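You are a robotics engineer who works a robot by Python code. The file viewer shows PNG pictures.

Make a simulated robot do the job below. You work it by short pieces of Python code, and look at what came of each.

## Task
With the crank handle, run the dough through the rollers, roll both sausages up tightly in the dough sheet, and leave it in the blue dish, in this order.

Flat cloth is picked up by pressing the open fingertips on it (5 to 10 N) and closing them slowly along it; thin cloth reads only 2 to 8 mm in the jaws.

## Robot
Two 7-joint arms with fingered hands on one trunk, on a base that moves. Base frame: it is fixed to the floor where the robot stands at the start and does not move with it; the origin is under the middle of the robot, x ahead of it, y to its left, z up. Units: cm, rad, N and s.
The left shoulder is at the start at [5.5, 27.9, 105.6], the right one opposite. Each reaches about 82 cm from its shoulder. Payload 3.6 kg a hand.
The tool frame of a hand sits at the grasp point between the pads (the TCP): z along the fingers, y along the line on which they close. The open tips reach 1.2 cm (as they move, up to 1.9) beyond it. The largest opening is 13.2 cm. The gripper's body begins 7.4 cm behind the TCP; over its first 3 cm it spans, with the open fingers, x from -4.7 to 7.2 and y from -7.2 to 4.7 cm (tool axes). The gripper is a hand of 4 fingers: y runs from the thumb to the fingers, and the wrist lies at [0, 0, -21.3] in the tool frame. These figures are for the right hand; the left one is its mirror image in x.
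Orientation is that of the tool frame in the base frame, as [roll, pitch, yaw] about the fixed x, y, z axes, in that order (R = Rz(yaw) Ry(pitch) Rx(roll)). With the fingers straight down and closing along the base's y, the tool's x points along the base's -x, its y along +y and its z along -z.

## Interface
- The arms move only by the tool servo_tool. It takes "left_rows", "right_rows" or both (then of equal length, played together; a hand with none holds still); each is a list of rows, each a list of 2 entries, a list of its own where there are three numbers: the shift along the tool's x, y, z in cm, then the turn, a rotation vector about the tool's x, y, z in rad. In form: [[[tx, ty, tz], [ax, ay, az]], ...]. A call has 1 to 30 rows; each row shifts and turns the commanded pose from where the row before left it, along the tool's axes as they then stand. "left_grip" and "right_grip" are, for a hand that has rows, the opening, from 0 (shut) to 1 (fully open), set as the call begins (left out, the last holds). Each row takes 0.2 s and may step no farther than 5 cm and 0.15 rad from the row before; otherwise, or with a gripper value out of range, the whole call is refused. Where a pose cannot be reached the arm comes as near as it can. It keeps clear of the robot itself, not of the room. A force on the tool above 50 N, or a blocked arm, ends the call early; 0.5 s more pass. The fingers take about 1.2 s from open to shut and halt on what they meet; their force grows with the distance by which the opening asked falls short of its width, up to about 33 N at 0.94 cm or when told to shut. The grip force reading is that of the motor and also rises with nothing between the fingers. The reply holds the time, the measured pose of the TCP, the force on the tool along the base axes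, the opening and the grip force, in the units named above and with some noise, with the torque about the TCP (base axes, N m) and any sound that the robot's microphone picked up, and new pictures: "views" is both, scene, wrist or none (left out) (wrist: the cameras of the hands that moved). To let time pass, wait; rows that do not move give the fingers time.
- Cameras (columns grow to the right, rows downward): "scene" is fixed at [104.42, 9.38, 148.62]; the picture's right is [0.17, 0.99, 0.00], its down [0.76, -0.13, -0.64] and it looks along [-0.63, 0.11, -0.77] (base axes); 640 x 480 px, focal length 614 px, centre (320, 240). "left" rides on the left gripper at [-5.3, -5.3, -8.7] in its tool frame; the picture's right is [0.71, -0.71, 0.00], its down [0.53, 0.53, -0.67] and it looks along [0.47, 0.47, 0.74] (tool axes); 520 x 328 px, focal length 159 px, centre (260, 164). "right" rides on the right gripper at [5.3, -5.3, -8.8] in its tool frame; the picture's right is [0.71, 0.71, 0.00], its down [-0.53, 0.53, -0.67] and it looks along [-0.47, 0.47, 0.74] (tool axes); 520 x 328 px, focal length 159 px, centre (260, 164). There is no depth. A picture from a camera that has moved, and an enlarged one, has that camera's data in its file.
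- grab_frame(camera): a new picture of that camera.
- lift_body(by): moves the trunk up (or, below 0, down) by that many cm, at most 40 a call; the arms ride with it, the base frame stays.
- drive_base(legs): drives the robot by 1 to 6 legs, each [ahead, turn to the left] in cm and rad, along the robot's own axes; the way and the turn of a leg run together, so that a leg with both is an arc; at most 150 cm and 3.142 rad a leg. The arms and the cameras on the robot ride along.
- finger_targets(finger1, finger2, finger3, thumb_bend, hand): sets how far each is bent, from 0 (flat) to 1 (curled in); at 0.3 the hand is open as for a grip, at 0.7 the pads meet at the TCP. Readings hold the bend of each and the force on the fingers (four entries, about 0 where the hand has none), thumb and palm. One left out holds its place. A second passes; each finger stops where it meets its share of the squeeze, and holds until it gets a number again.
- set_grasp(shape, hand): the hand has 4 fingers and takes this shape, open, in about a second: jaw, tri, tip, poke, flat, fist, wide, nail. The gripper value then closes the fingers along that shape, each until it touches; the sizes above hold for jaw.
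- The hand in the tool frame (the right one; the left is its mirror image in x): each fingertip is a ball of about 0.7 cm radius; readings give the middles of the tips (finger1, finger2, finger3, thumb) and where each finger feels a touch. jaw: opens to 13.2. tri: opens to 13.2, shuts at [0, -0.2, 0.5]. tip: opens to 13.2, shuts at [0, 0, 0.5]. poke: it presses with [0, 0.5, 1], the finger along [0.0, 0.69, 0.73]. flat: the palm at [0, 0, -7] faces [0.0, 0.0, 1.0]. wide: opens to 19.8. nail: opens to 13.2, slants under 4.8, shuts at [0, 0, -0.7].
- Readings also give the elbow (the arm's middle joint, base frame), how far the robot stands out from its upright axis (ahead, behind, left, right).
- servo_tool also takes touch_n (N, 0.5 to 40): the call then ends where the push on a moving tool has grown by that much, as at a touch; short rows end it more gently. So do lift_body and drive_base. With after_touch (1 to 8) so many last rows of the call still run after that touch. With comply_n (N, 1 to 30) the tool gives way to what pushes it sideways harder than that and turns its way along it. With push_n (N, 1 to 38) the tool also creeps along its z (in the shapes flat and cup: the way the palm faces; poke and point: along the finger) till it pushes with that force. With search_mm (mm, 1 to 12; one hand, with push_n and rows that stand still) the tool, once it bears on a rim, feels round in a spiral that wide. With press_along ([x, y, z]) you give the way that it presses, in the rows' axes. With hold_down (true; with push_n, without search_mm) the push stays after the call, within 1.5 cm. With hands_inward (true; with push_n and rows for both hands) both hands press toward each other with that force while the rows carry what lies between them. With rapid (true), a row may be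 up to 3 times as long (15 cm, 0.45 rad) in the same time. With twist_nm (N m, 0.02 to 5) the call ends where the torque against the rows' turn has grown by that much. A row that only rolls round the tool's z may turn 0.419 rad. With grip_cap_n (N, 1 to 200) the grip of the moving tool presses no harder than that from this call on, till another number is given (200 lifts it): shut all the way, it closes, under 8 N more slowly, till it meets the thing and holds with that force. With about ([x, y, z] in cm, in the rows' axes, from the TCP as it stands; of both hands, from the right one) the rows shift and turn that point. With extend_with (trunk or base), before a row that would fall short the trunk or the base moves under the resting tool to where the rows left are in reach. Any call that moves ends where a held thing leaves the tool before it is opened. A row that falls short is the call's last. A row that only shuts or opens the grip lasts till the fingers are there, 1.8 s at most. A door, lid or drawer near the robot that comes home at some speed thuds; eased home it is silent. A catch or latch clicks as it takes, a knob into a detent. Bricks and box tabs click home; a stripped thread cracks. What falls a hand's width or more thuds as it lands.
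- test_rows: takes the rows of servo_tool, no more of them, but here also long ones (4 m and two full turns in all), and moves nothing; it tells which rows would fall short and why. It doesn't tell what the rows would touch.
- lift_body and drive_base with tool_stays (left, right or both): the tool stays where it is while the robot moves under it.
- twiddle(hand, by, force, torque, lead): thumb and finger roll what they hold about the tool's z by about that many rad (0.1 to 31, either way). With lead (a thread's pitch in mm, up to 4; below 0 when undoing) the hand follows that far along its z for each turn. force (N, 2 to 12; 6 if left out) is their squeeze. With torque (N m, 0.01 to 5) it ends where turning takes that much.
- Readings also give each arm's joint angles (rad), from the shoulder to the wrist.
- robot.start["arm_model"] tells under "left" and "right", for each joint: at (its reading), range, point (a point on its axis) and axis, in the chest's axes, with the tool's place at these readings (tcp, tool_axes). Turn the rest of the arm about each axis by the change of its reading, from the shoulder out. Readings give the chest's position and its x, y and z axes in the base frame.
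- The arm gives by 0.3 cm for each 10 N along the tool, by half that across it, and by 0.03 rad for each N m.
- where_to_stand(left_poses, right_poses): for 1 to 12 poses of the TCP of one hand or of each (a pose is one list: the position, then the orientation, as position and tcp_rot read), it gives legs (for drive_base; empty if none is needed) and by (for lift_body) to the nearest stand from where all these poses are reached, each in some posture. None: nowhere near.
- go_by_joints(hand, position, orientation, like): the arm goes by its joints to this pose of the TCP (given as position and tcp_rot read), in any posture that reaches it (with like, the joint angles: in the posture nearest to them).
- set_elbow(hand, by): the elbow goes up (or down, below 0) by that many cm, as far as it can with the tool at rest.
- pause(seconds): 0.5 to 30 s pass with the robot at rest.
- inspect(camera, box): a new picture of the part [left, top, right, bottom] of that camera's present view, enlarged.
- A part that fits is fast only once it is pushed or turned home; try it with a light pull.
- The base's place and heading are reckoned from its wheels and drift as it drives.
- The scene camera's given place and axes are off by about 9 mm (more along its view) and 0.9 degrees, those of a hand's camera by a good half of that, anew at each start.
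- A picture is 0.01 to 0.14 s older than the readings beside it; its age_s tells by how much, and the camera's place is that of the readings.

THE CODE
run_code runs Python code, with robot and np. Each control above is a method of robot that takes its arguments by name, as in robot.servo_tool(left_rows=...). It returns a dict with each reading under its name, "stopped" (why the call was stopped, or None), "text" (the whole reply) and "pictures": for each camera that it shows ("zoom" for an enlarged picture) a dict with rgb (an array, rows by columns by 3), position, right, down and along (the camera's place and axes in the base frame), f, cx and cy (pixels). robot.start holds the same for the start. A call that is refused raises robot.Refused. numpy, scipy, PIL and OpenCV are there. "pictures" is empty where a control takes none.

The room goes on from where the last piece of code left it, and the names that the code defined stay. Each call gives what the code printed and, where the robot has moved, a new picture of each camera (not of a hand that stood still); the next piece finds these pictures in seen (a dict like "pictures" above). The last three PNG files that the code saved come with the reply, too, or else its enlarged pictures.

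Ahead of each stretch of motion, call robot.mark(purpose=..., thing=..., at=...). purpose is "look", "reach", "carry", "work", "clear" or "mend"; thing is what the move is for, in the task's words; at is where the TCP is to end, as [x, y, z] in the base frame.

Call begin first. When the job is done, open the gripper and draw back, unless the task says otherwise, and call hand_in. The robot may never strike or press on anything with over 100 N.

Request:
begin()

```text
The code runs in /workdir/runs/start0.
time_s: 0.0
left_position: [39.12, 42.9, 102.03]
left_tcp_rot: [-3.141, -0.001, -3.142]
left_contact_force: [0.1, 0.0, -0.2]
left_torque: [0.01, 0.0, 0.0]
left_grip_width: 13.19
left_grip_force: 0.1
left_shape: jaw
left_bend: [0.3, 0.3, 0.3, 0.3]
left_finger forces: [0.1, 0.1, 0.1, 0.0, 0.0, 0.0]
left_fingertips: [[-7.31, 0.0, 0.5], [0.03, 7.25, 0.49], [7.33, -0.07, 0.43], [0.01, -7.34, 0.46]]
left_joint angles: [1.082, 1.538, -0.443, 1.85, 1.836, -2.011, 2.243]
left_elbow: [17.18, 56.65, 110.67]
right_position: [41.95, -1.39, 107.65]
right_tcp_rot: [-3.141, -0.003, 3.14]
right_contact_force: [0.3, 0.8, 0.0]
right_torque: [-0.04, 0.01, 0.0]
right_grip_width: 13.2
right_grip_force: 0.0
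right_shape: jaw
right_bend: [0.3, 0.3, 0.3, 0.3]
right_finger forces: [0.1, 0.0, 0.1, 0.0, 0.0, 0.0]
right_fingertips: [[7.2, 0.04, 0.46], [-0.03, 7.21, 0.5], [-7.23, 0.05, 0.47], [0.07, -7.33, 0.57]]
right_joint angles: [1.876, 0.454, -0.887, 1.405, 1.778, -2.011, -0.126]
right_elbow: [35.93, -26.67, 116.45]
trunk travel left (down, up): [-32.5, 35.1]
robot x, y, heading: [-0.43, -0.32, 0.001]
stands out: [49.9, 25.0, 63.3, 34.9]
chest position: [1.62, 0.12, 104.77]
chest axes: [[0.9969, 0.0, -0.0788], [0.0, 1.0, -0.0001], [0.0788, 0.0001, 0.9969]]
at 0 s; pictures: scene, right, left
```

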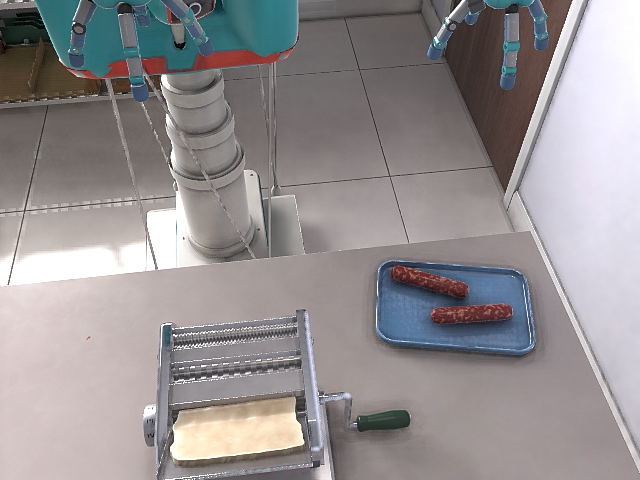

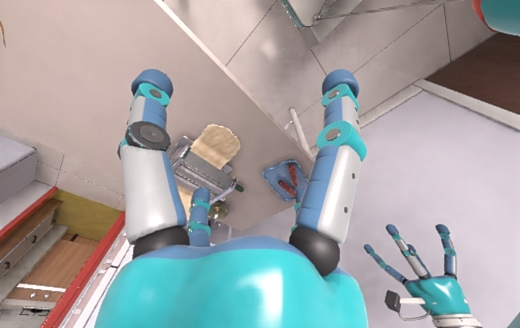

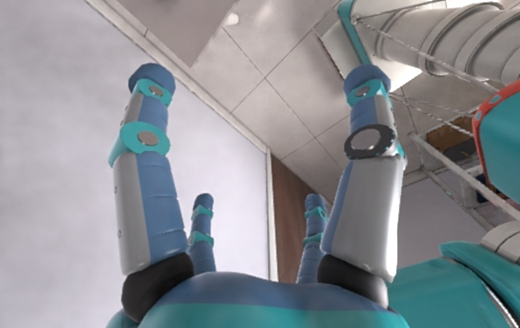

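```python
import numpy as np, pickle
from PIL import Image
print(robot.start.keys())
for k,v in robot.start['pictures'].items():
    print(k,{a:(b if a!='rgb' else b.shape) for a,b in v.items()})
print(robot.start['arm_model'])
r1=robot.inspect(camera='scene',box=[120,280,440,480])
r2=robot.inspect(camera='scene',box=[360,240,560,390])
r3=robot.inspect(camera='right',box=[150,100,330,240])
for i,r in enumerate([r1,r2,r3]):
    z=r['pictures']['zoom']
    print({a:(b if a!='rgb' else b.shape) for a,b in z.items()})
```

```text
dict_keys(['stopped', 'text', 'time_s', 'left_position', 'left_tcp_rot', 'left_contact_force', 'left_torque', 'left_grip_width', 'left_grip_force', 'left_shape', 'left_bend', 'left_finger forces', 'left_fingertips', 'left_joint angles', 'left_elbow', 'right_position', 'right_tcp_rot', 'right_contact_force', 'right_torque', 'right_grip_width', 'right_grip_force', 'right_shape', 'right_bend', 'right_finger forces', 'right_fingertips', 'right_joint angles', 'right_elbow', 'trunk travel left (down, up)', 'robot x, y, heading', 'stands out', 'chest position', 'chest axes', 'pictures', 'arm_model'])
scene {'position': array([104.42,   9.38, 148.62]), 'right': array([0.1669, 0.986 , 0.    ]), 'down': array([ 0.7609, -0.1288, -0.636 ]), 'along': array([-0.6271,  0.1062, -0.7717]), 'f': 614.5, 'cx': 320.0, 'cy': 240.0, 'age_s': 0.016, 'rgb': (480, 640, 3)}
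right {'position': array([ 36.47,  -6.77, 116.28]), 'right': array([-7.065e-01,  7.077e-01, -3.000e-04]), 'down': array([0.5274, 0.5267, 0.6666]), 'along': array([ 0.472 ,  0.4709, -0.7453]), 'f': 159.1, 'cx': 260.0, 'cy': 164.0, 'age_s': 0.021, 'rgb': (328, 520, 3)}
left {'position': array([ 44.4 ,  37.53, 110.66]), 'right': array([-0.7066, -0.7076, -0.    ]), 'down': array([-0.5264,  0.5256,  0.6682]), 'along': array([-0.4729,  0.4721, -0.7439]), 'f': 159.1, 'cx': 260.0, 'cy': 164.0, 'age_s': 0.031, 'rgb': (328, 520, 3)}
{'left': {'at': [1.08176, 1.53851, -0.44384, 1.85092, 1.83609, -2.01132, 2.24275], 'range': [[-1.15192, 2.96706], [-0.40143, 2.56563], [-2.56563, 2.56563], [0.03491, 2.51327], [-2.86234, 2.86234], [-2.00713, 2.00713], [-3.00197, 3.00197]], 'point': [[1.89, 21.45, 0.15], [3.67, 27.94, 1.17], [6.36, 36.82, 2.41], [14.93, 56.62, 6.89], [22.56, 53.83, 12.13], [35.72, 42.8, 21.55], [36.16, 42.8, 16.07]], 'axis': [[0.0003, -0.9553, -0.2956], [0.4691, -0.2609, 0.8437], [-0.2879, -0.9484, -0.1332], [0.5526, -0.0509, -0.8319], [-0.6721, 0.5631, -0.4809], [-0.6205, -0.7826, -0.0491], [-0.0788, -0.0001, 0.9969]], 'slides': [False, False, False, False, False, False, False], 'tcp': [37.4, 42.81, 0.33], 'tool_axes': [[-0.9969, 0.0, -0.0788], [0.0, 1.0, 0.0001], [0.0788, 0.0001, -0.9969]]}, 'right': {'at': [1.87623, 0.45413, -0.8861, 1.40464, 1.77901, -2.01079, -0.12584], 'range': [[-1.15192, 2.96706], [-0.40143, 2.56563], [-2.56563, 2.56563], [0.03491, 2.51327], [-2.86234, 2.86234], [-2.00713, 2.00713], [-3.00197, 3.00197]], 'point': [[1.89, -21.46, 0.14], [3.81, -27.49, 2.64], [12.63, -28.05, 5.73], [32.98, -26.65, 14.06], [36.46, -18.99, 18.82], [38.02, -1.41, 27.31], [38.45, -1.41, 21.83]], 'axis': [[-0.0003, -0.9554, 0.2955], [0.3016, -0.2818, -0.9108], [0.9421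, -0.0588, 0.3302], [-0.3264, -0.3875, 0.8622], [0.0797, 0.8976, 0.4335], [0.989, -0.1255, 0.0781], [0.0787, 0.0001, -0.9969]], 'slides': [False, False, False, False, False, False, False], 'tcp': [39.69, -1.41, 6.09], 'tool_axes': [[-0.9969, -0.0001, -0.0787], [-0.0001, 1.0, 0.0001], [0.0787, 0.0001, -0.9969]]}}
{'position': array([104.42,   9.38, 148.62]), 'right': array([0.1669, 0.986 , 0.    ]), 'down': array([ 0.7609, -0.1288, -0.636 ]), 'along': array([-0.6271,  0.1062, -0.7717]), 'f': 1229.0, 'cx': 400.0, 'cy': 0.0, 'age_s': 0.016, 'rgb': (480, 640, 3)}
{'position': array([104.42,   9.38, 148.62]), 'right': array([0.1669, 0.986 , 0.    ]), 'down': array([ 0.7609, -0.1288, -0.636 ]), 'along': array([-0.6271,  0.1062, -0.7717]), 'f': 1966.3, 'cx': -128.0, 'cy': 0.0, 'age_s': 0.016, 'rgb': (480, 640, 3)}
{'position': array([ 36.47,  -6.77, 116.28]), 'right': array([-7.065e-01,  7.077e-01, -3.000e-04]), 'down': array([0.5274, 0.5267, 0.6666]), 'along': array([ 0.472 ,  0.4709, -0.7453]), 'f': 372.8, 'cx': 306.9, 'cy': 149.9, 'age_s': 0.021, 'rgb': (328, 520, 3)}
at 0 s; pictures: 002_zoom.png, 003_zoom.png, 004_zoom.png
```

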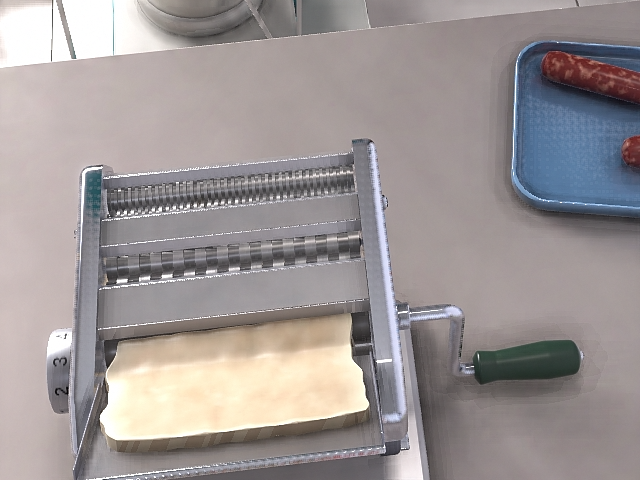

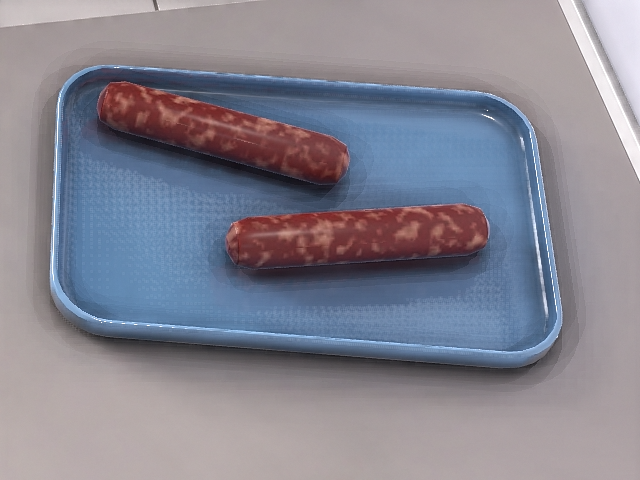

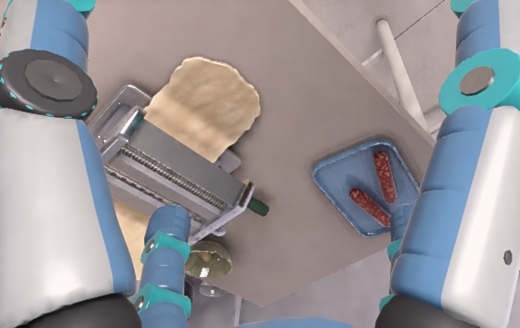

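```python
import cv2
def up(p,name,s=2):
    Image.fromarray(p['rgb']).resize((int(p['rgb'].shape[1]*s),int(p['rgb'].shape[0]*s)),Image.LANCZOS).save(name)
Z={}
Z['r1']=robot.inspect(camera='right',box=[160,115,265,235])['pictures']['zoom']
Z['r2']=robot.inspect(camera='right',box=[230,130,330,215])['pictures']['zoom']
Z['s1']=robot.inspect(camera='scene',box=[290,365,420,465])['pictures']['zoom']
for k in ['r1','r2','s1']:
    print(k,{a:(b if a!='rgb' else b.shape) for a,b in Z[k].items()})
    up(Z[k],k+'.png',2)
```

```text
r1 {'position': array([ 36.47,  -6.77, 116.28]), 'right': array([-7.065e-01,  7.077e-01, -3.000e-04]), 'down': array([0.5274, 0.5267, 0.6666]), 'along': array([ 0.472 ,  0.4709, -0.7453]), 'f': 435.0, 'cx': 389.8, 'cy': 133.9, 'age_s': 0.021, 'rgb': (328, 520, 3)}
r2 {'position': array([ 36.47,  -6.77, 116.28]), 'right': array([-7.065e-01,  7.077e-01, -3.000e-04]), 'down': array([0.5274, 0.5267, 0.6666]), 'along': array([ 0.472 ,  0.4709, -0.7453]), 'f': 614.1, 'cx': 182.8, 'cy': 131.2, 'age_s': 0.021, 'rgb': (328, 520, 3)}
s1 {'position': array([104.42,   9.38, 148.62]), 'right': array([0.1669, 0.986 , 0.    ]), 'down': array([ 0.7609, -0.1288, -0.636 ]), 'along': array([-0.6271,  0.1062, -0.7717]), 'f': 2949.5, 'cx': 152.0, 'cy': -600.0, 'age_s': 0.016, 'rgb': (480, 640, 3)}
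at 0 s; pictures: r1.png, r2.png, s1.png
```

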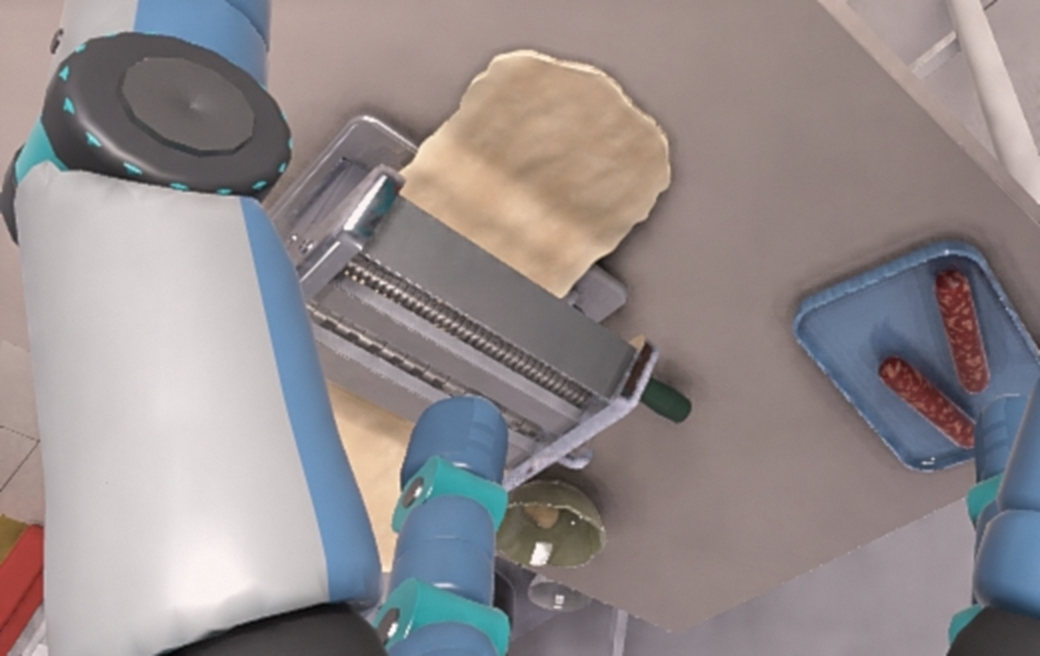

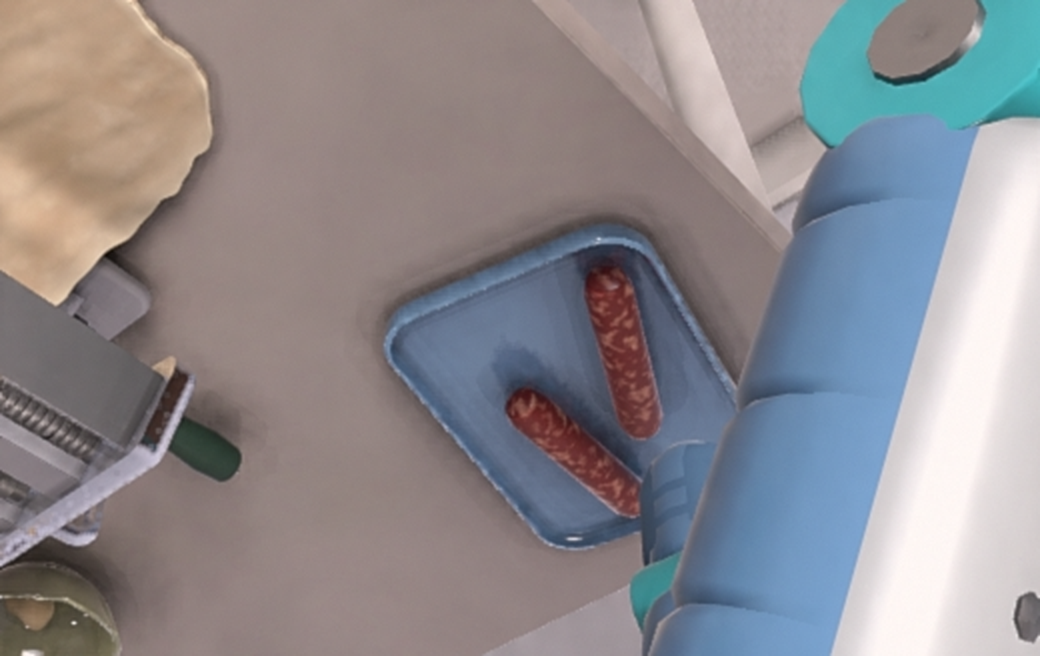

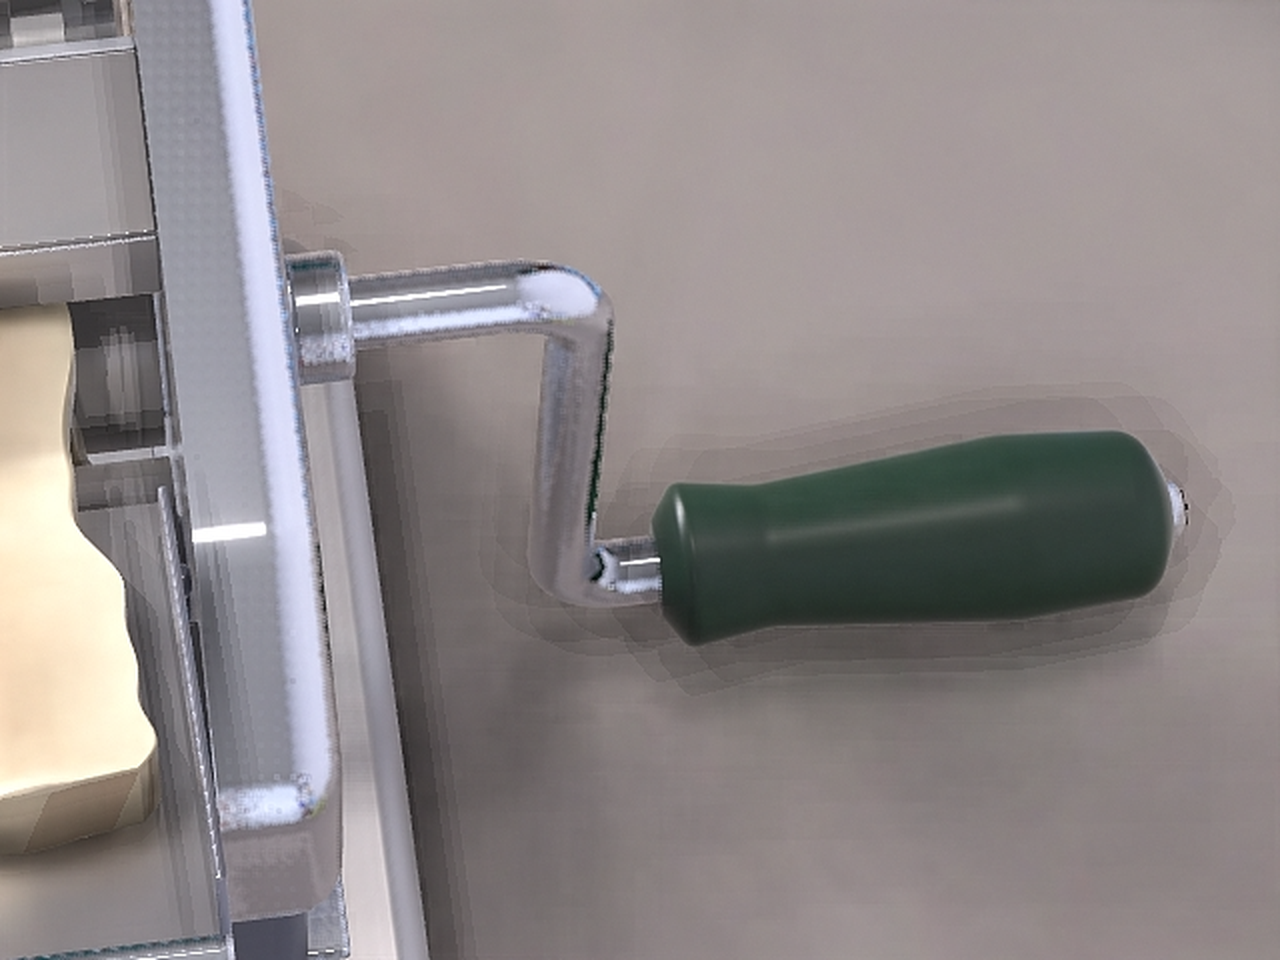

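```python
def ray(p,u,v):
    d=p['along']+p['right']*(u-p['cx'])/p['f']+p['down']*(v-p['cy'])/p['f']
    return np.array(p['position'],float),d/np.linalg.norm(d)
def tri(*obs):
    A=np.zeros((3,3));b=np.zeros(3);R=[]
    for p,u,v in obs:
        o,d=ray(p,u,v);M=np.eye(3)-np.outer(d,d);A+=M;b+=M@o;R.append((o,M))
    X=np.linalg.solve(A,b)
    return X.round(2),[round(float(np.linalg.norm(M@(X-o))),2) for o,M in R]
def onz(p,u,v,z):
    o,d=ray(p,u,v);return (o+d*(z-o[2])/d[2]).round(2)
def proj(p,X):
    q=np.array(X,float)-p['position'];w=q@p['along']
    return np.array([p['cx']+p['f']*(q@p['right'])/w,p['cy']+p['f']*(q@p['down'])/w])
S0=robot.start['pictures']['scene'];R0=robot.start['pictures']['right'];L0=robot.start['pictures']['left']
sz1=r1['pictures']['zoom'];sz2=r2['pictures']['zoom']
print('A end1',tri((sz2,112,103),(Z['r2'],607/2,283/2)))
print('A end2',tri((sz2,335,162),(Z['r2'],638/2,420/2)))
print('B end1',tri((sz2,243,243),(Z['r2'],525/2,407/2)))
print('handle end',tri((Z['s1'],1160/2,510/2),(Z['r2'],232/2,465/2)))
print('dish corner',tri((sz2,70,322),(Z['r2'],390/2,335/2)))
print('dish corner',tri((sz2,72,78),(Z['r2'],625/2,232/2)))
print('machine corner left',tri((sz1,365,141),(Z['r1'],652/2,347/2)))
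print('machine corner right',tri((sz1,95,168),(Z['r1'],387/2,172/2)))
```

```text
A end1 (array([54.68, 27.92, 76.78]), [1.17, 1.17])
A end2 (array([59.44, 36.82, 76.52]), [1.29, 1.29])
B end1 (array([62.7 , 31.73, 76.64]), [1.1, 1.1])
handle end (array([76.12, 24.36, 76.66]), [1.01, 1.01])
dish corner (array([64.5 , 23.9 , 75.71]), [0.89, 0.89])
dish corner (array([52.56, 26.6 , 76.16]), [1.19, 1.19])
machine corner left (array([64.34, 13.05, 85.6 ]), [1.13, 1.13])
machine corner right (array([63.38, -2.66, 86.04]), [0.67, 0.67])
at 0 s; pictures: none, as the robot has not moved
```

```python
Z['h1']=robot.inspect(camera='scene',box=[55,0,225,120])['pictures']['zoom']
Z['h2']=robot.inspect(camera='scene',box=[410,0,570,120])['pictures']['zoom']
from scipy.spatial.transform import Rotation as Ro
def Rm(rpy): return Ro.from_euler('xyz',rpy).as_matrix()
def tipsW(r,h):
    return np.array(r[h+'_position'])+np.array(r[h+'_fingertips'])@Rm(r[h+'_tcp_rot']).T
from PIL import ImageDraw
for k,h in (('h1','right'),('h2','left')):
    im=Image.fromarray(Z[k]['rgb']).resize((1280,960),Image.LANCZOS);d=ImageDraw.Draw(im)
    for X in tipsW(robot.start,h):
        u,v=proj(Z[k],X)*2;print(h,X.round(2),round(u),round(v), 'r px',0.7*Z[k]['f']*2/np.linalg.norm(X-Z[k]['position']));d.ellipse([u-4,v-4,u+4,v+4],fill='red')
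    im.save(k+'.png')
```

```text
right [ 34.75  -1.34 107.21] 617 236 r px 39.61444494898395
right [ 41.99   5.82 107.15] 1085 456 r px 43.16124266732633
right [ 49.18  -1.35 107.16] 596 798 r px 46.332925662680665
right [ 41.87  -8.72 107.08] 108 550 r px 41.930304305108365
left [ 46.43  42.9  101.52] 786 728 r px 42.02535985486934
left [ 39.09  50.15 101.54] 1044 414 r px 38.1240556597904
left [ 31.79  42.83 101.61] 481 212 r px 37.0962964170543
left [ 39.11  35.56 101.57] 196 498 r px 40.65357955514521
at 0 s; pictures: h1.png, h2.png
```

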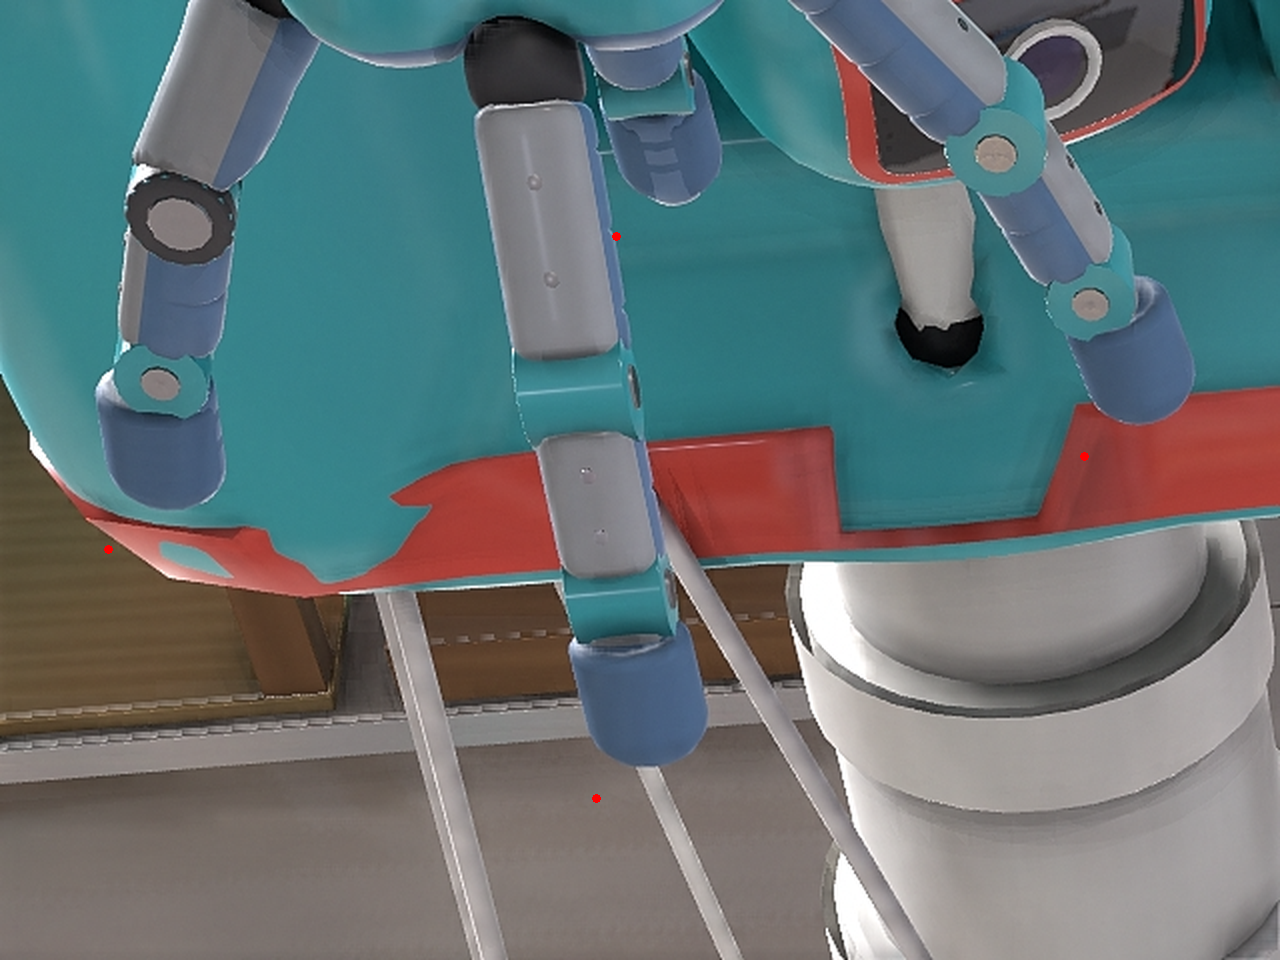

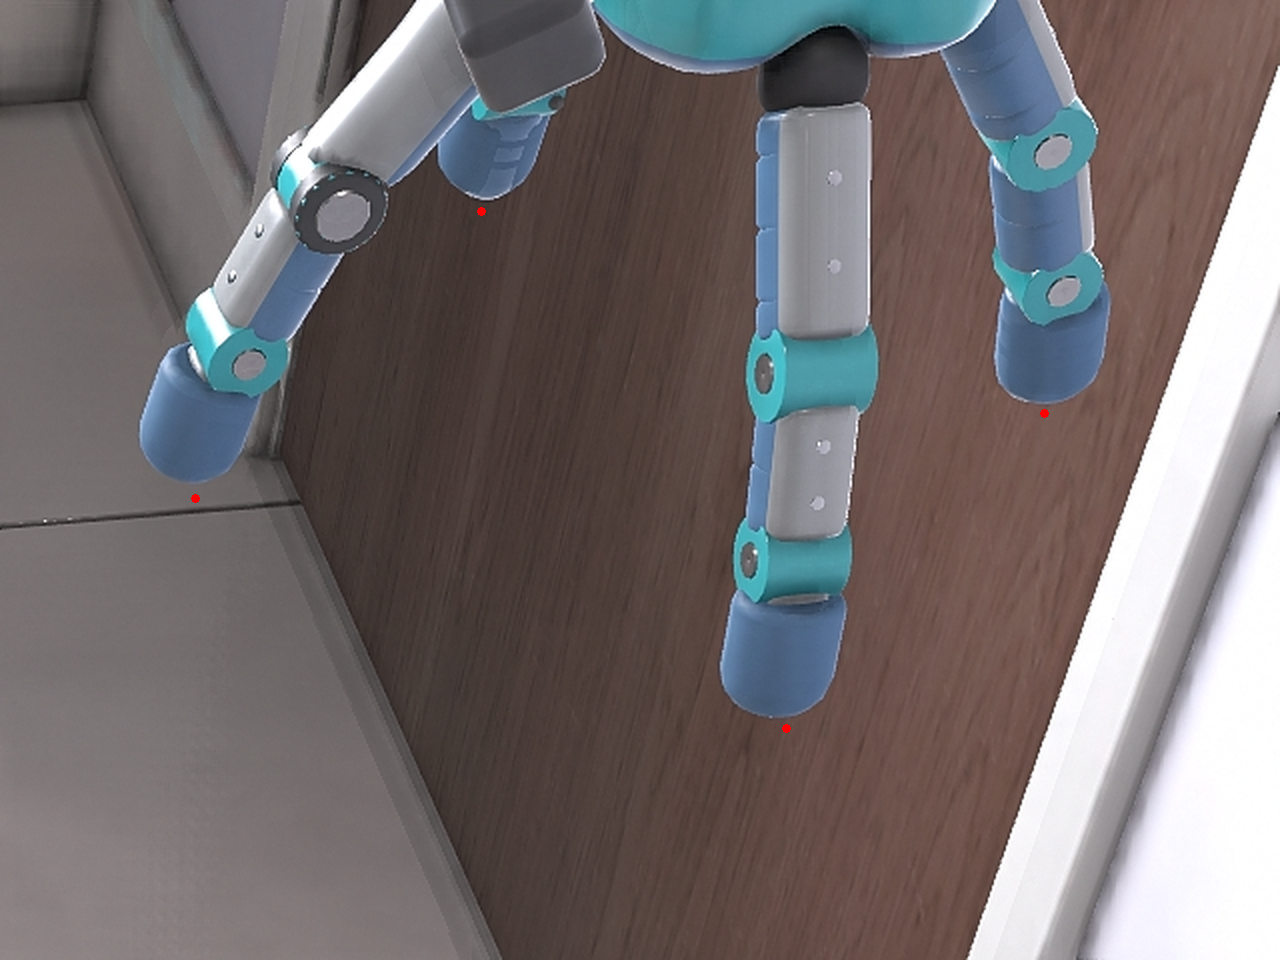

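```python
def overlay(p,pts,name,s=2,r=3,col='red',lines=None):
    im=Image.fromarray(p['rgb']).resize((int(p['rgb'].shape[1]*s),int(p['rgb'].shape[0]*s)),Image.LANCZOS);d=ImageDraw.Draw(im)
    for X in pts:
        u,v=proj(p,X)*s;d.ellipse([u-r,v-r,u+r,v+r],fill=col)
    for L in (lines or []):
        d.line([tuple(proj(p,X)*s) for X in L],fill='lime',width=1)
    im.save(name)
overlay(R0,tipsW(robot.start,'right'),'a.png',3)
overlay(L0,tipsW(robot.start,'left'),'b.png',3)
for P,h in((R0,'right'),(L0,'left')):
    for X in tipsW(robot.start,h): print(h,proj(P,X)*3)
```

```text
right [1064.14484524  262.31374902]
right [935.94736515 599.43435874]
right [620.11214095 600.08882001]
right [487.94819896 249.43530595]
left [481.71131664 243.7960646 ]
left [617.94886692 596.18705416]
left [941.96619788 598.0119823 ]
left [1074.13421528  244.51830441]
at 0 s; pictures: a.png, b.png
```

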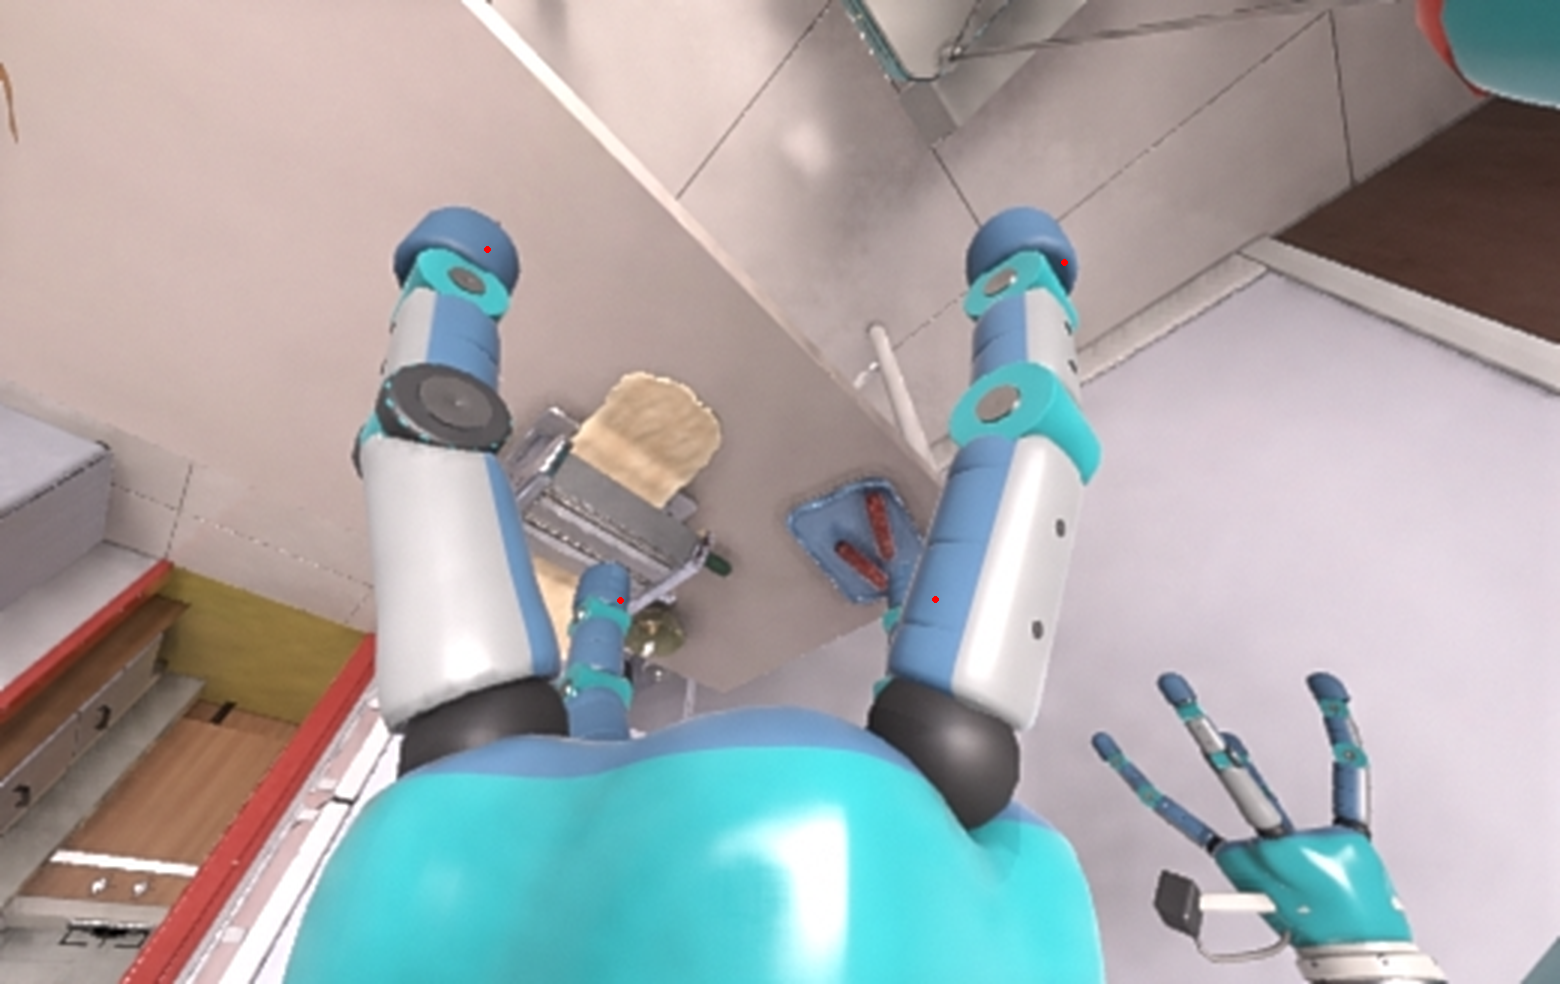

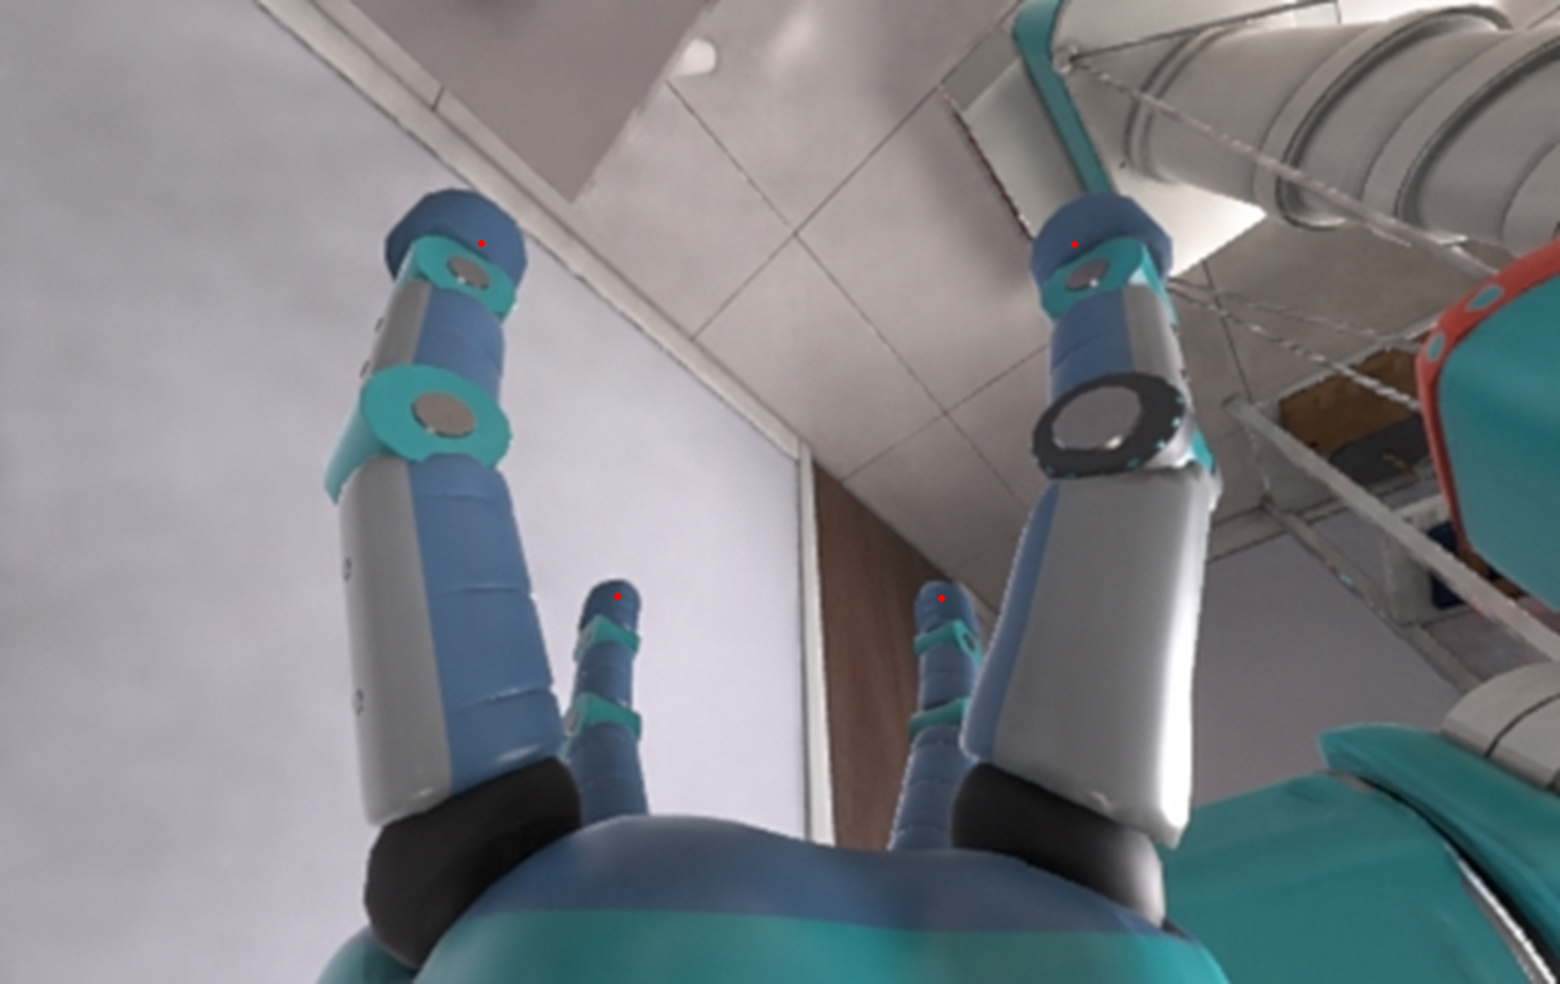

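```python
from scipy.optimize import least_squares
# corrections in each camera's own axes: (dx,dy,dz cm, rotvec)
CAL={'scene':np.zeros(6),'right':np.zeros(6),'left':np.zeros(6)}
def fix(p,cam,c=None):
    c=CAL[cam] if c is None else c
    B=np.array([p['right'],p['down'],p['along']]).T
    B2=B@Ro.from_rotvec(c[3:]).as_matrix()
    q=dict(p);q['position']=np.array(p['position'])+B@c[:3];q['right'],q['down'],q['along']=B2.T
    return q
KN=[] # (cam,pic,u,v,X,sig px)
OB=[] # (cam,pic,u,v,name,sig px)
ZC={} # name -> fixed z or group
tr=tipsW(robot.start,'right');tl=tipsW(robot.start,'left')
for X,(u,v) in zip(tr,[(668,153),(1139,368),(645,706),(166,450)]): KN.append(('scene',Z['h1'],u/2,(v+8)/2,X,3.5))
for X,(u,v) in zip(tl,[(778,661),(1048,352),(486,152),(192,430)]): KN.append(('scene',Z['h2'],u/2,(v+8)/2,X,3.5))
for X,(u,v),s in [(tr[3],(459,255),3),(tr[0],(1022,255),3),(tr[2],(604,590),2),(tl[0],(1102,743),1),(tl[3],(1173,687),1),(tl[2],(1325,689),1),(tl[1],(1232,745),1.5)]: KN.append(('right',R0,u/3,v/3,X,s))
for X,(u,v),s in zip(tl,[(458,245),(613,603),(943,604),(1100,248)],[3,2,2,3]): KN.append(('left',L0,u/3,v/3,X,s))
def ob(name,*o):
    for cam,p,u,v,s in o: OB.append((cam,p,u,v,name,s))
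ob('A1',('scene',sz2,115,104,3),('right',Z['r2'],607/2,285/2,3))
ob('A2',('scene',sz2,332,161,3),('right',Z['r2'],638/2,420/2,3))
ob('B1',('scene',sz2,247,243,3),('right',Z['r2'],526/2,408/2,3))
ob('hend',('scene',Z['s1'],1150/2,512/2,5),('right',Z['r2'],229/2,464/2,3))
ob('mL',('scene',sz1,365,141,3),('right',Z['r1'],652/2,347/2,3))
ob('mR',('scene',sz1,95,168,3),('right',Z['r1'],387/2,172/2,3))
ob('tcorner',('scene',S0,531,231,1),('left',L0,572/3,203/3,1))
ob('f1',('scene',S0,391,177,1),('left',L0,795/3,233/3,.7));ZC['f1']=0
ob('f2',('scene',S0,358,69,1),('left',L0,946/3,413/3,.7));ZC['f2']=0
def bundle(verbose=True):
    names=sorted({o[4] for o in OB});cams=list(CAL)
    X0=[tri(*[(fix(o[1],o[0]),o[2],o[3]) for o in OB if o[4]==n])[0] for n in names]
    x0=np.concatenate([CAL[c] for c in cams]+X0)
    def res(x,det=False):
        C={c:x[6*i:6*i+6] for i,c in enumerate(cams)};P={n:x[18+3*i:21+3*i] for i,n in enumerate(names)};r=[];D=[]
        for c in cams:
            k=1 if c=='scene' else .6
            r+=list(C[c][:3]/(k*np.array([.55,.55,.9])))+list(C[c][3:]/(k*.011))
        for c,p,u,v,X,s in KN:
            e=(proj(fix(p,c,C[c]),X)-[u,v])/s;r+=list(e);D.append((c,'kn',e.round(1)))
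        for c,p,u,v,n,s in OB:
            e=(proj(fix(p,c,C[c]),P[n])-[u,v])/s;r+=list(e);D.append((c,n,e.round(1)))
        for n,z in ZC.items(): r.append((P[n][2]-z)/.1)
        return (C,P,D) if det else np.array(r)
    s=least_squares(res,x0,loss='soft_l1');C,P,D=res(s.x,True)
    CAL.update(C)
    if verbose:
        for c in C: print(c,C[c].round(3))
        for n in P: print(n,P[n].round(2))
        print([d for d in D if np.abs(d[2]).max()>1.5])
    return P
PT=bundle()
```

```text
scene [-0.321 -0.354 -1.91  -0.024  0.003 -0.012]
right [ 0.55   0.116 -0.407 -0.008  0.009 -0.   ]
left [-2.029 -2.397  0.459 -0.227  0.163  0.038]
A1 [55.25 29.19 75.44]
A2 [59.9  38.19 75.47]
B1 [63.44 33.21 75.41]
f1 [-1.551e+01  5.296e+01  1.000e-02]
f2 [-93.82  57.95  -0.  ]
hend [77.44 25.42 75.5 ]
mL [65.27 13.77 84.61]
mR [64.7  -2.62 84.76]
tcorner [38.5  61.68 58.65]
[('scene', 'kn', array([-1.9,  0.5])), ('scene', 'kn', array([ 1.6, -0.5])), ('left', 'kn', array([-1. , -5.3])), ('left', 'kn', array([-4.4, -9.2])), ('scene', 'f1', array([ 0.2, 42.6])), ('left', 'f1', array([19.3,  2.8]))]
at 0 s; pictures: none, as the robot has not moved
```

```python
Sf=fix(S0,'scene')
for uv in [(391,177),(358,69),(22,211),(408,243),(344,18)]: print('scene',uv,onz(Sf,*uv,0))
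for uv in [(795,233),(946,413),(670,85),(693,338),(940,88),(845,482)]: print('left',uv,onz(L0,uv[0]/3,uv[1]/3,0))
print(tri((Sf,531,231),(L0,572/3,203/3)))
```

```text
scene (391, 177) [-33.9   57.23   0.  ]
scene (358, 69) [-93.85  57.87   0.  ]
scene (22, 211) [-36.94 -63.45   0.  ]
scene (408, 243) [-5.48 55.95  0.  ]
scene (344, 18) [-130.03   58.94    0.  ]
left (795, 233) [23.45 54.    0.  ]
left (946, 413) [-37.38  55.53   0.  ]
left (670, 85) [56.09 53.28  0.  ]
left (693, 338) [24.3  87.29 -0.  ]
left (940, 88) [22.07 19.79  0.  ]
left (845, 482) [-37.09  90.78   0.  ]
(array([49.43, 52.78, 73.62]), [0.32, 0.32])
at 0 s; pictures: none, as the robot has not moved
```

```python
OB[:]=[o for o in OB if o[4] not in('f1','f2')];ZC.clear()
ob('f1',('scene',S0,391,177,1),('left',L0,946/3,413/3,1));ZC['f1']=0
for c in CAL: CAL[c]=np.zeros(6)
PT=bundle()
Sf=fix(S0,'scene');Rf=fix(R0,'right')
zt=74
print('table edge',[onz(Sf,*uv,zt) for uv in [(0,287),(250,260),(531,231),(640,425)]])
print('table edge R',[onz(Rf,u/3,v/3,zt) for u,v in [(465,0),(680,210),(930,470),(725,692)]])
q=fix(Z['r1'],'right')
print('dough',[onz(q,u/2,v/2,zt+.3) for u,v in [(495,60),(530,50),(595,68),(650,115),(670,165),(650,215),(460,112),(605,255)]])
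print('base plate',[onz(q,u/2,v/2,zt+1) for u,v in [(365,115),(628,295),(590,462),(275,205)]])
q=fix(sz2,'scene')
print('dish',[onz(q,u,v,zt+1.5) for u,v in [(62,65),(535,95),(565,365),(45,325)]])
print('saus',[onz(q,u,v,zt+1.5) for u,v in [(98,100),(350,165),(226,244),(490,228),(350,210),(352,262)]])
Z['s2']=robot.inspect(camera='scene',box=[135,295,345,480])['pictures']['zoom']
up(Z['s2'],'a.png',2)
```

```text
scene [ 0.123  0.884 -1.544 -0.008 -0.003 -0.01 ]
right [ 0.549  0.118 -0.402 -0.008  0.009 -0.   ]
left [ 0.065 -0.242  0.441 -0.006 -0.006 -0.004]
A1 [55.1  28.98 75.73]
A2 [59.75 37.9  75.74]
B1 [63.27 32.97 75.65]
f1 [-36.94  57.     0.  ]
hend [77.23 25.24 75.7 ]
mL [65.2  13.73 84.67]
mR [64.62 -2.58 84.8 ]
tcorner [49.21 52.66 73.93]
[('scene', 'kn', array([-2.2,  0.6])), ('scene', 'kn', array([ 1.8, -0.1]))]
table edge [array([ 47.41, -29.14,  74.  ]), array([48.12,  7.86, 74.  ]), array([49.25, 52.7 , 74.  ]), array([82.01, 54.49, 74.  ])]
table edge R [array([ 47.82, -21.99,  74.  ]), array([47.56, -5.56, 74.  ]), array([48.3 , 31.14, 74.  ]), array([107.69,  51.13,  74.  ])]
dough [array([63.06, -0.57, 74.3 ]), array([61.23,  0.42, 74.3 ]), array([59.63,  3.53, 74.3 ]), array([59.82,  7.55, 74.3 ]), array([61.66, 10.6 , 74.3 ]), array([65.45, 12.19, 74.3 ]), array([67.26, -0.15, 74.3 ]), array([70.08, 12.26, 74.3 ])]
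base plate [array([70.64, -3.87, 75.  ]), array([71.27, 15.22, 75.  ]), array([88.24, 24.86, 75.  ]), array([80.38, -4.62, 75.  ])]
dish [array([52.34, 27.11, 75.5 ]), array([57.46, 48.49, 75.5 ]), array([71.07, 44.57, 75.5 ]), array([65.81, 23.38, 75.5 ])]
saus [array([54.59, 28.32, 75.5 ]), array([59.91, 38.76, 75.5 ]), array([63.09, 32.09, 75.5 ]), array([64.1 , 43.85, 75.5 ]), array([62.23, 38.02, 75.5 ]), array([64.84, 37.27, 75.5 ])]
at 0 s; pictures: a.png
```

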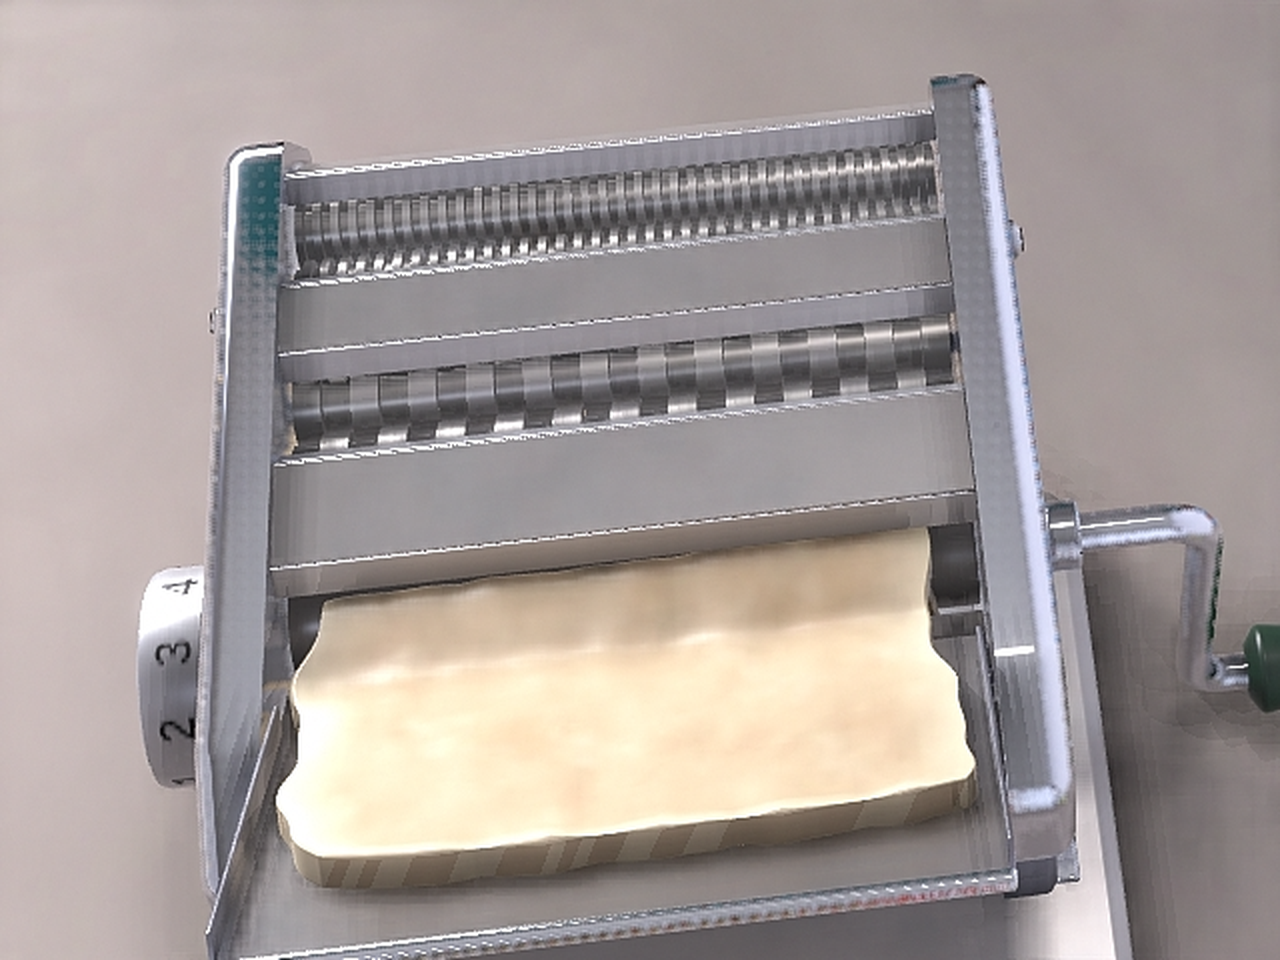

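```python
q=fix(Z['s1'],'scene')
for n,uv in [('h0',(660,563)),('h1',(1165,507)),('bend',(562,578))]: print(n,onz(q,uv[0]/2,uv[1]/2,75.7))
for z in (80,81,82,83): print(z,'shaft',onz(q,578/2,297/2,z),onz(q,350/2,313/2,z))
pi=np.pi
LP=[[77+6*np.sin(a),23,82-6*np.cos(a),pi,0,pi/4] for a in np.arange(0,6.2,pi/2)]+[[57,33,76,pi,0,pi/4],[63,38,76,pi,0,pi/4],[53,6,76,pi,0,pi/4]]
RP=[[58,5,75,pi,0,pi],[52,-20,75,pi,0,pi],[70,-20,75,pi,0,pi]]
r=robot.where_to_stand(left_poses=LP,right_poses=RP);print(r['text'])
r=robot.where_to_stand(left_poses=LP);print(r['text'])
print(robot.start['text'])
```

```text
h0 [76.91 18.81 75.7 ]
h1 [77.2  25.44 75.7 ]
bend [76.91 17.52 75.7 ]
80 shaft [75.07 17.9  80.  ] [74.83 15.05 80.  ]
81 shaft [75.51 17.78 81.  ] [75.28 14.96 81.  ]
82 shaft [75.96 17.65 82.  ] [75.73 14.88 82.  ]
83 shaft [76.41 17.53 83.  ] [76.19 14.79 83.  ]
legs: [[0.0, -0.244], [30.92, 0.0], [0.0, 0.244]]
by: 0.0
legs: [[30.0, 0.0]]
by: 0.0
time_s: 0.0
left_position: [39.12, 42.9, 102.03]
left_tcp_rot: [-3.141, -0.001, -3.142]
left_contact_force: [0.1, 0.0, -0.2]
left_torque: [0.01, 0.0, 0.0]
left_grip_width: 13.19
left_grip_force: 0.1
left_shape: jaw
left_bend: [0.3, 0.3, 0.3, 0.3]
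left_finger forces: [0.1, 0.1, 0.1, 0.0, 0.0, 0.0]
left_fingertips: [[-7.31, 0.0, 0.5], [0.03, 7.25, 0.49], [7.33, -0.07, 0.43], [0.01, -7.34, 0.46]]
left_joint angles: [1.082, 1.538, -0.443, 1.85, 1.836, -2.011, 2.243]
left_elbow: [17.18, 56.65, 110.67]
right_position: [41.95, -1.39, 107.65]
right_tcp_rot: [-3.141, -0.003, 3.14]
right_contact_force: [0.3, 0.8, 0.0]
right_torque: [-0.04, 0.01, 0.0]
right_grip_width: 13.2
right_grip_force: 0.0
right_shape: jaw
right_bend: [0.3, 0.3, 0.3, 0.3]
right_finger forces: [0.1, 0.0, 0.1, 0.0, 0.0, 0.0]
right_fingertips: [[7.2, 0.04, 0.46], [-0.03, 7.21, 0.5], [-7.23, 0.05, 0.47], [0.07, -7.33, 0.57]]
right_joint angles: [1.876, 0.454, -0.887, 1.405, 1.778, -2.011, -0.126]
right_elbow: [35.93, -26.67, 116.45]
trunk travel left (down, up): [-32.5, 35.1]
robot x, y, heading: [-0.43, -0.32, 0.001]
stands out: [49.9, 25.0, 63.3, 34.9]
chest position: [1.62, 0.12, 104.77]
chest axes: [[0.9969, 0.0, -0.0788], [0.0, 1.0, -0.0001], [0.0788, 0.0001, 0.9969]]
at 0 s; pictures: scene
```

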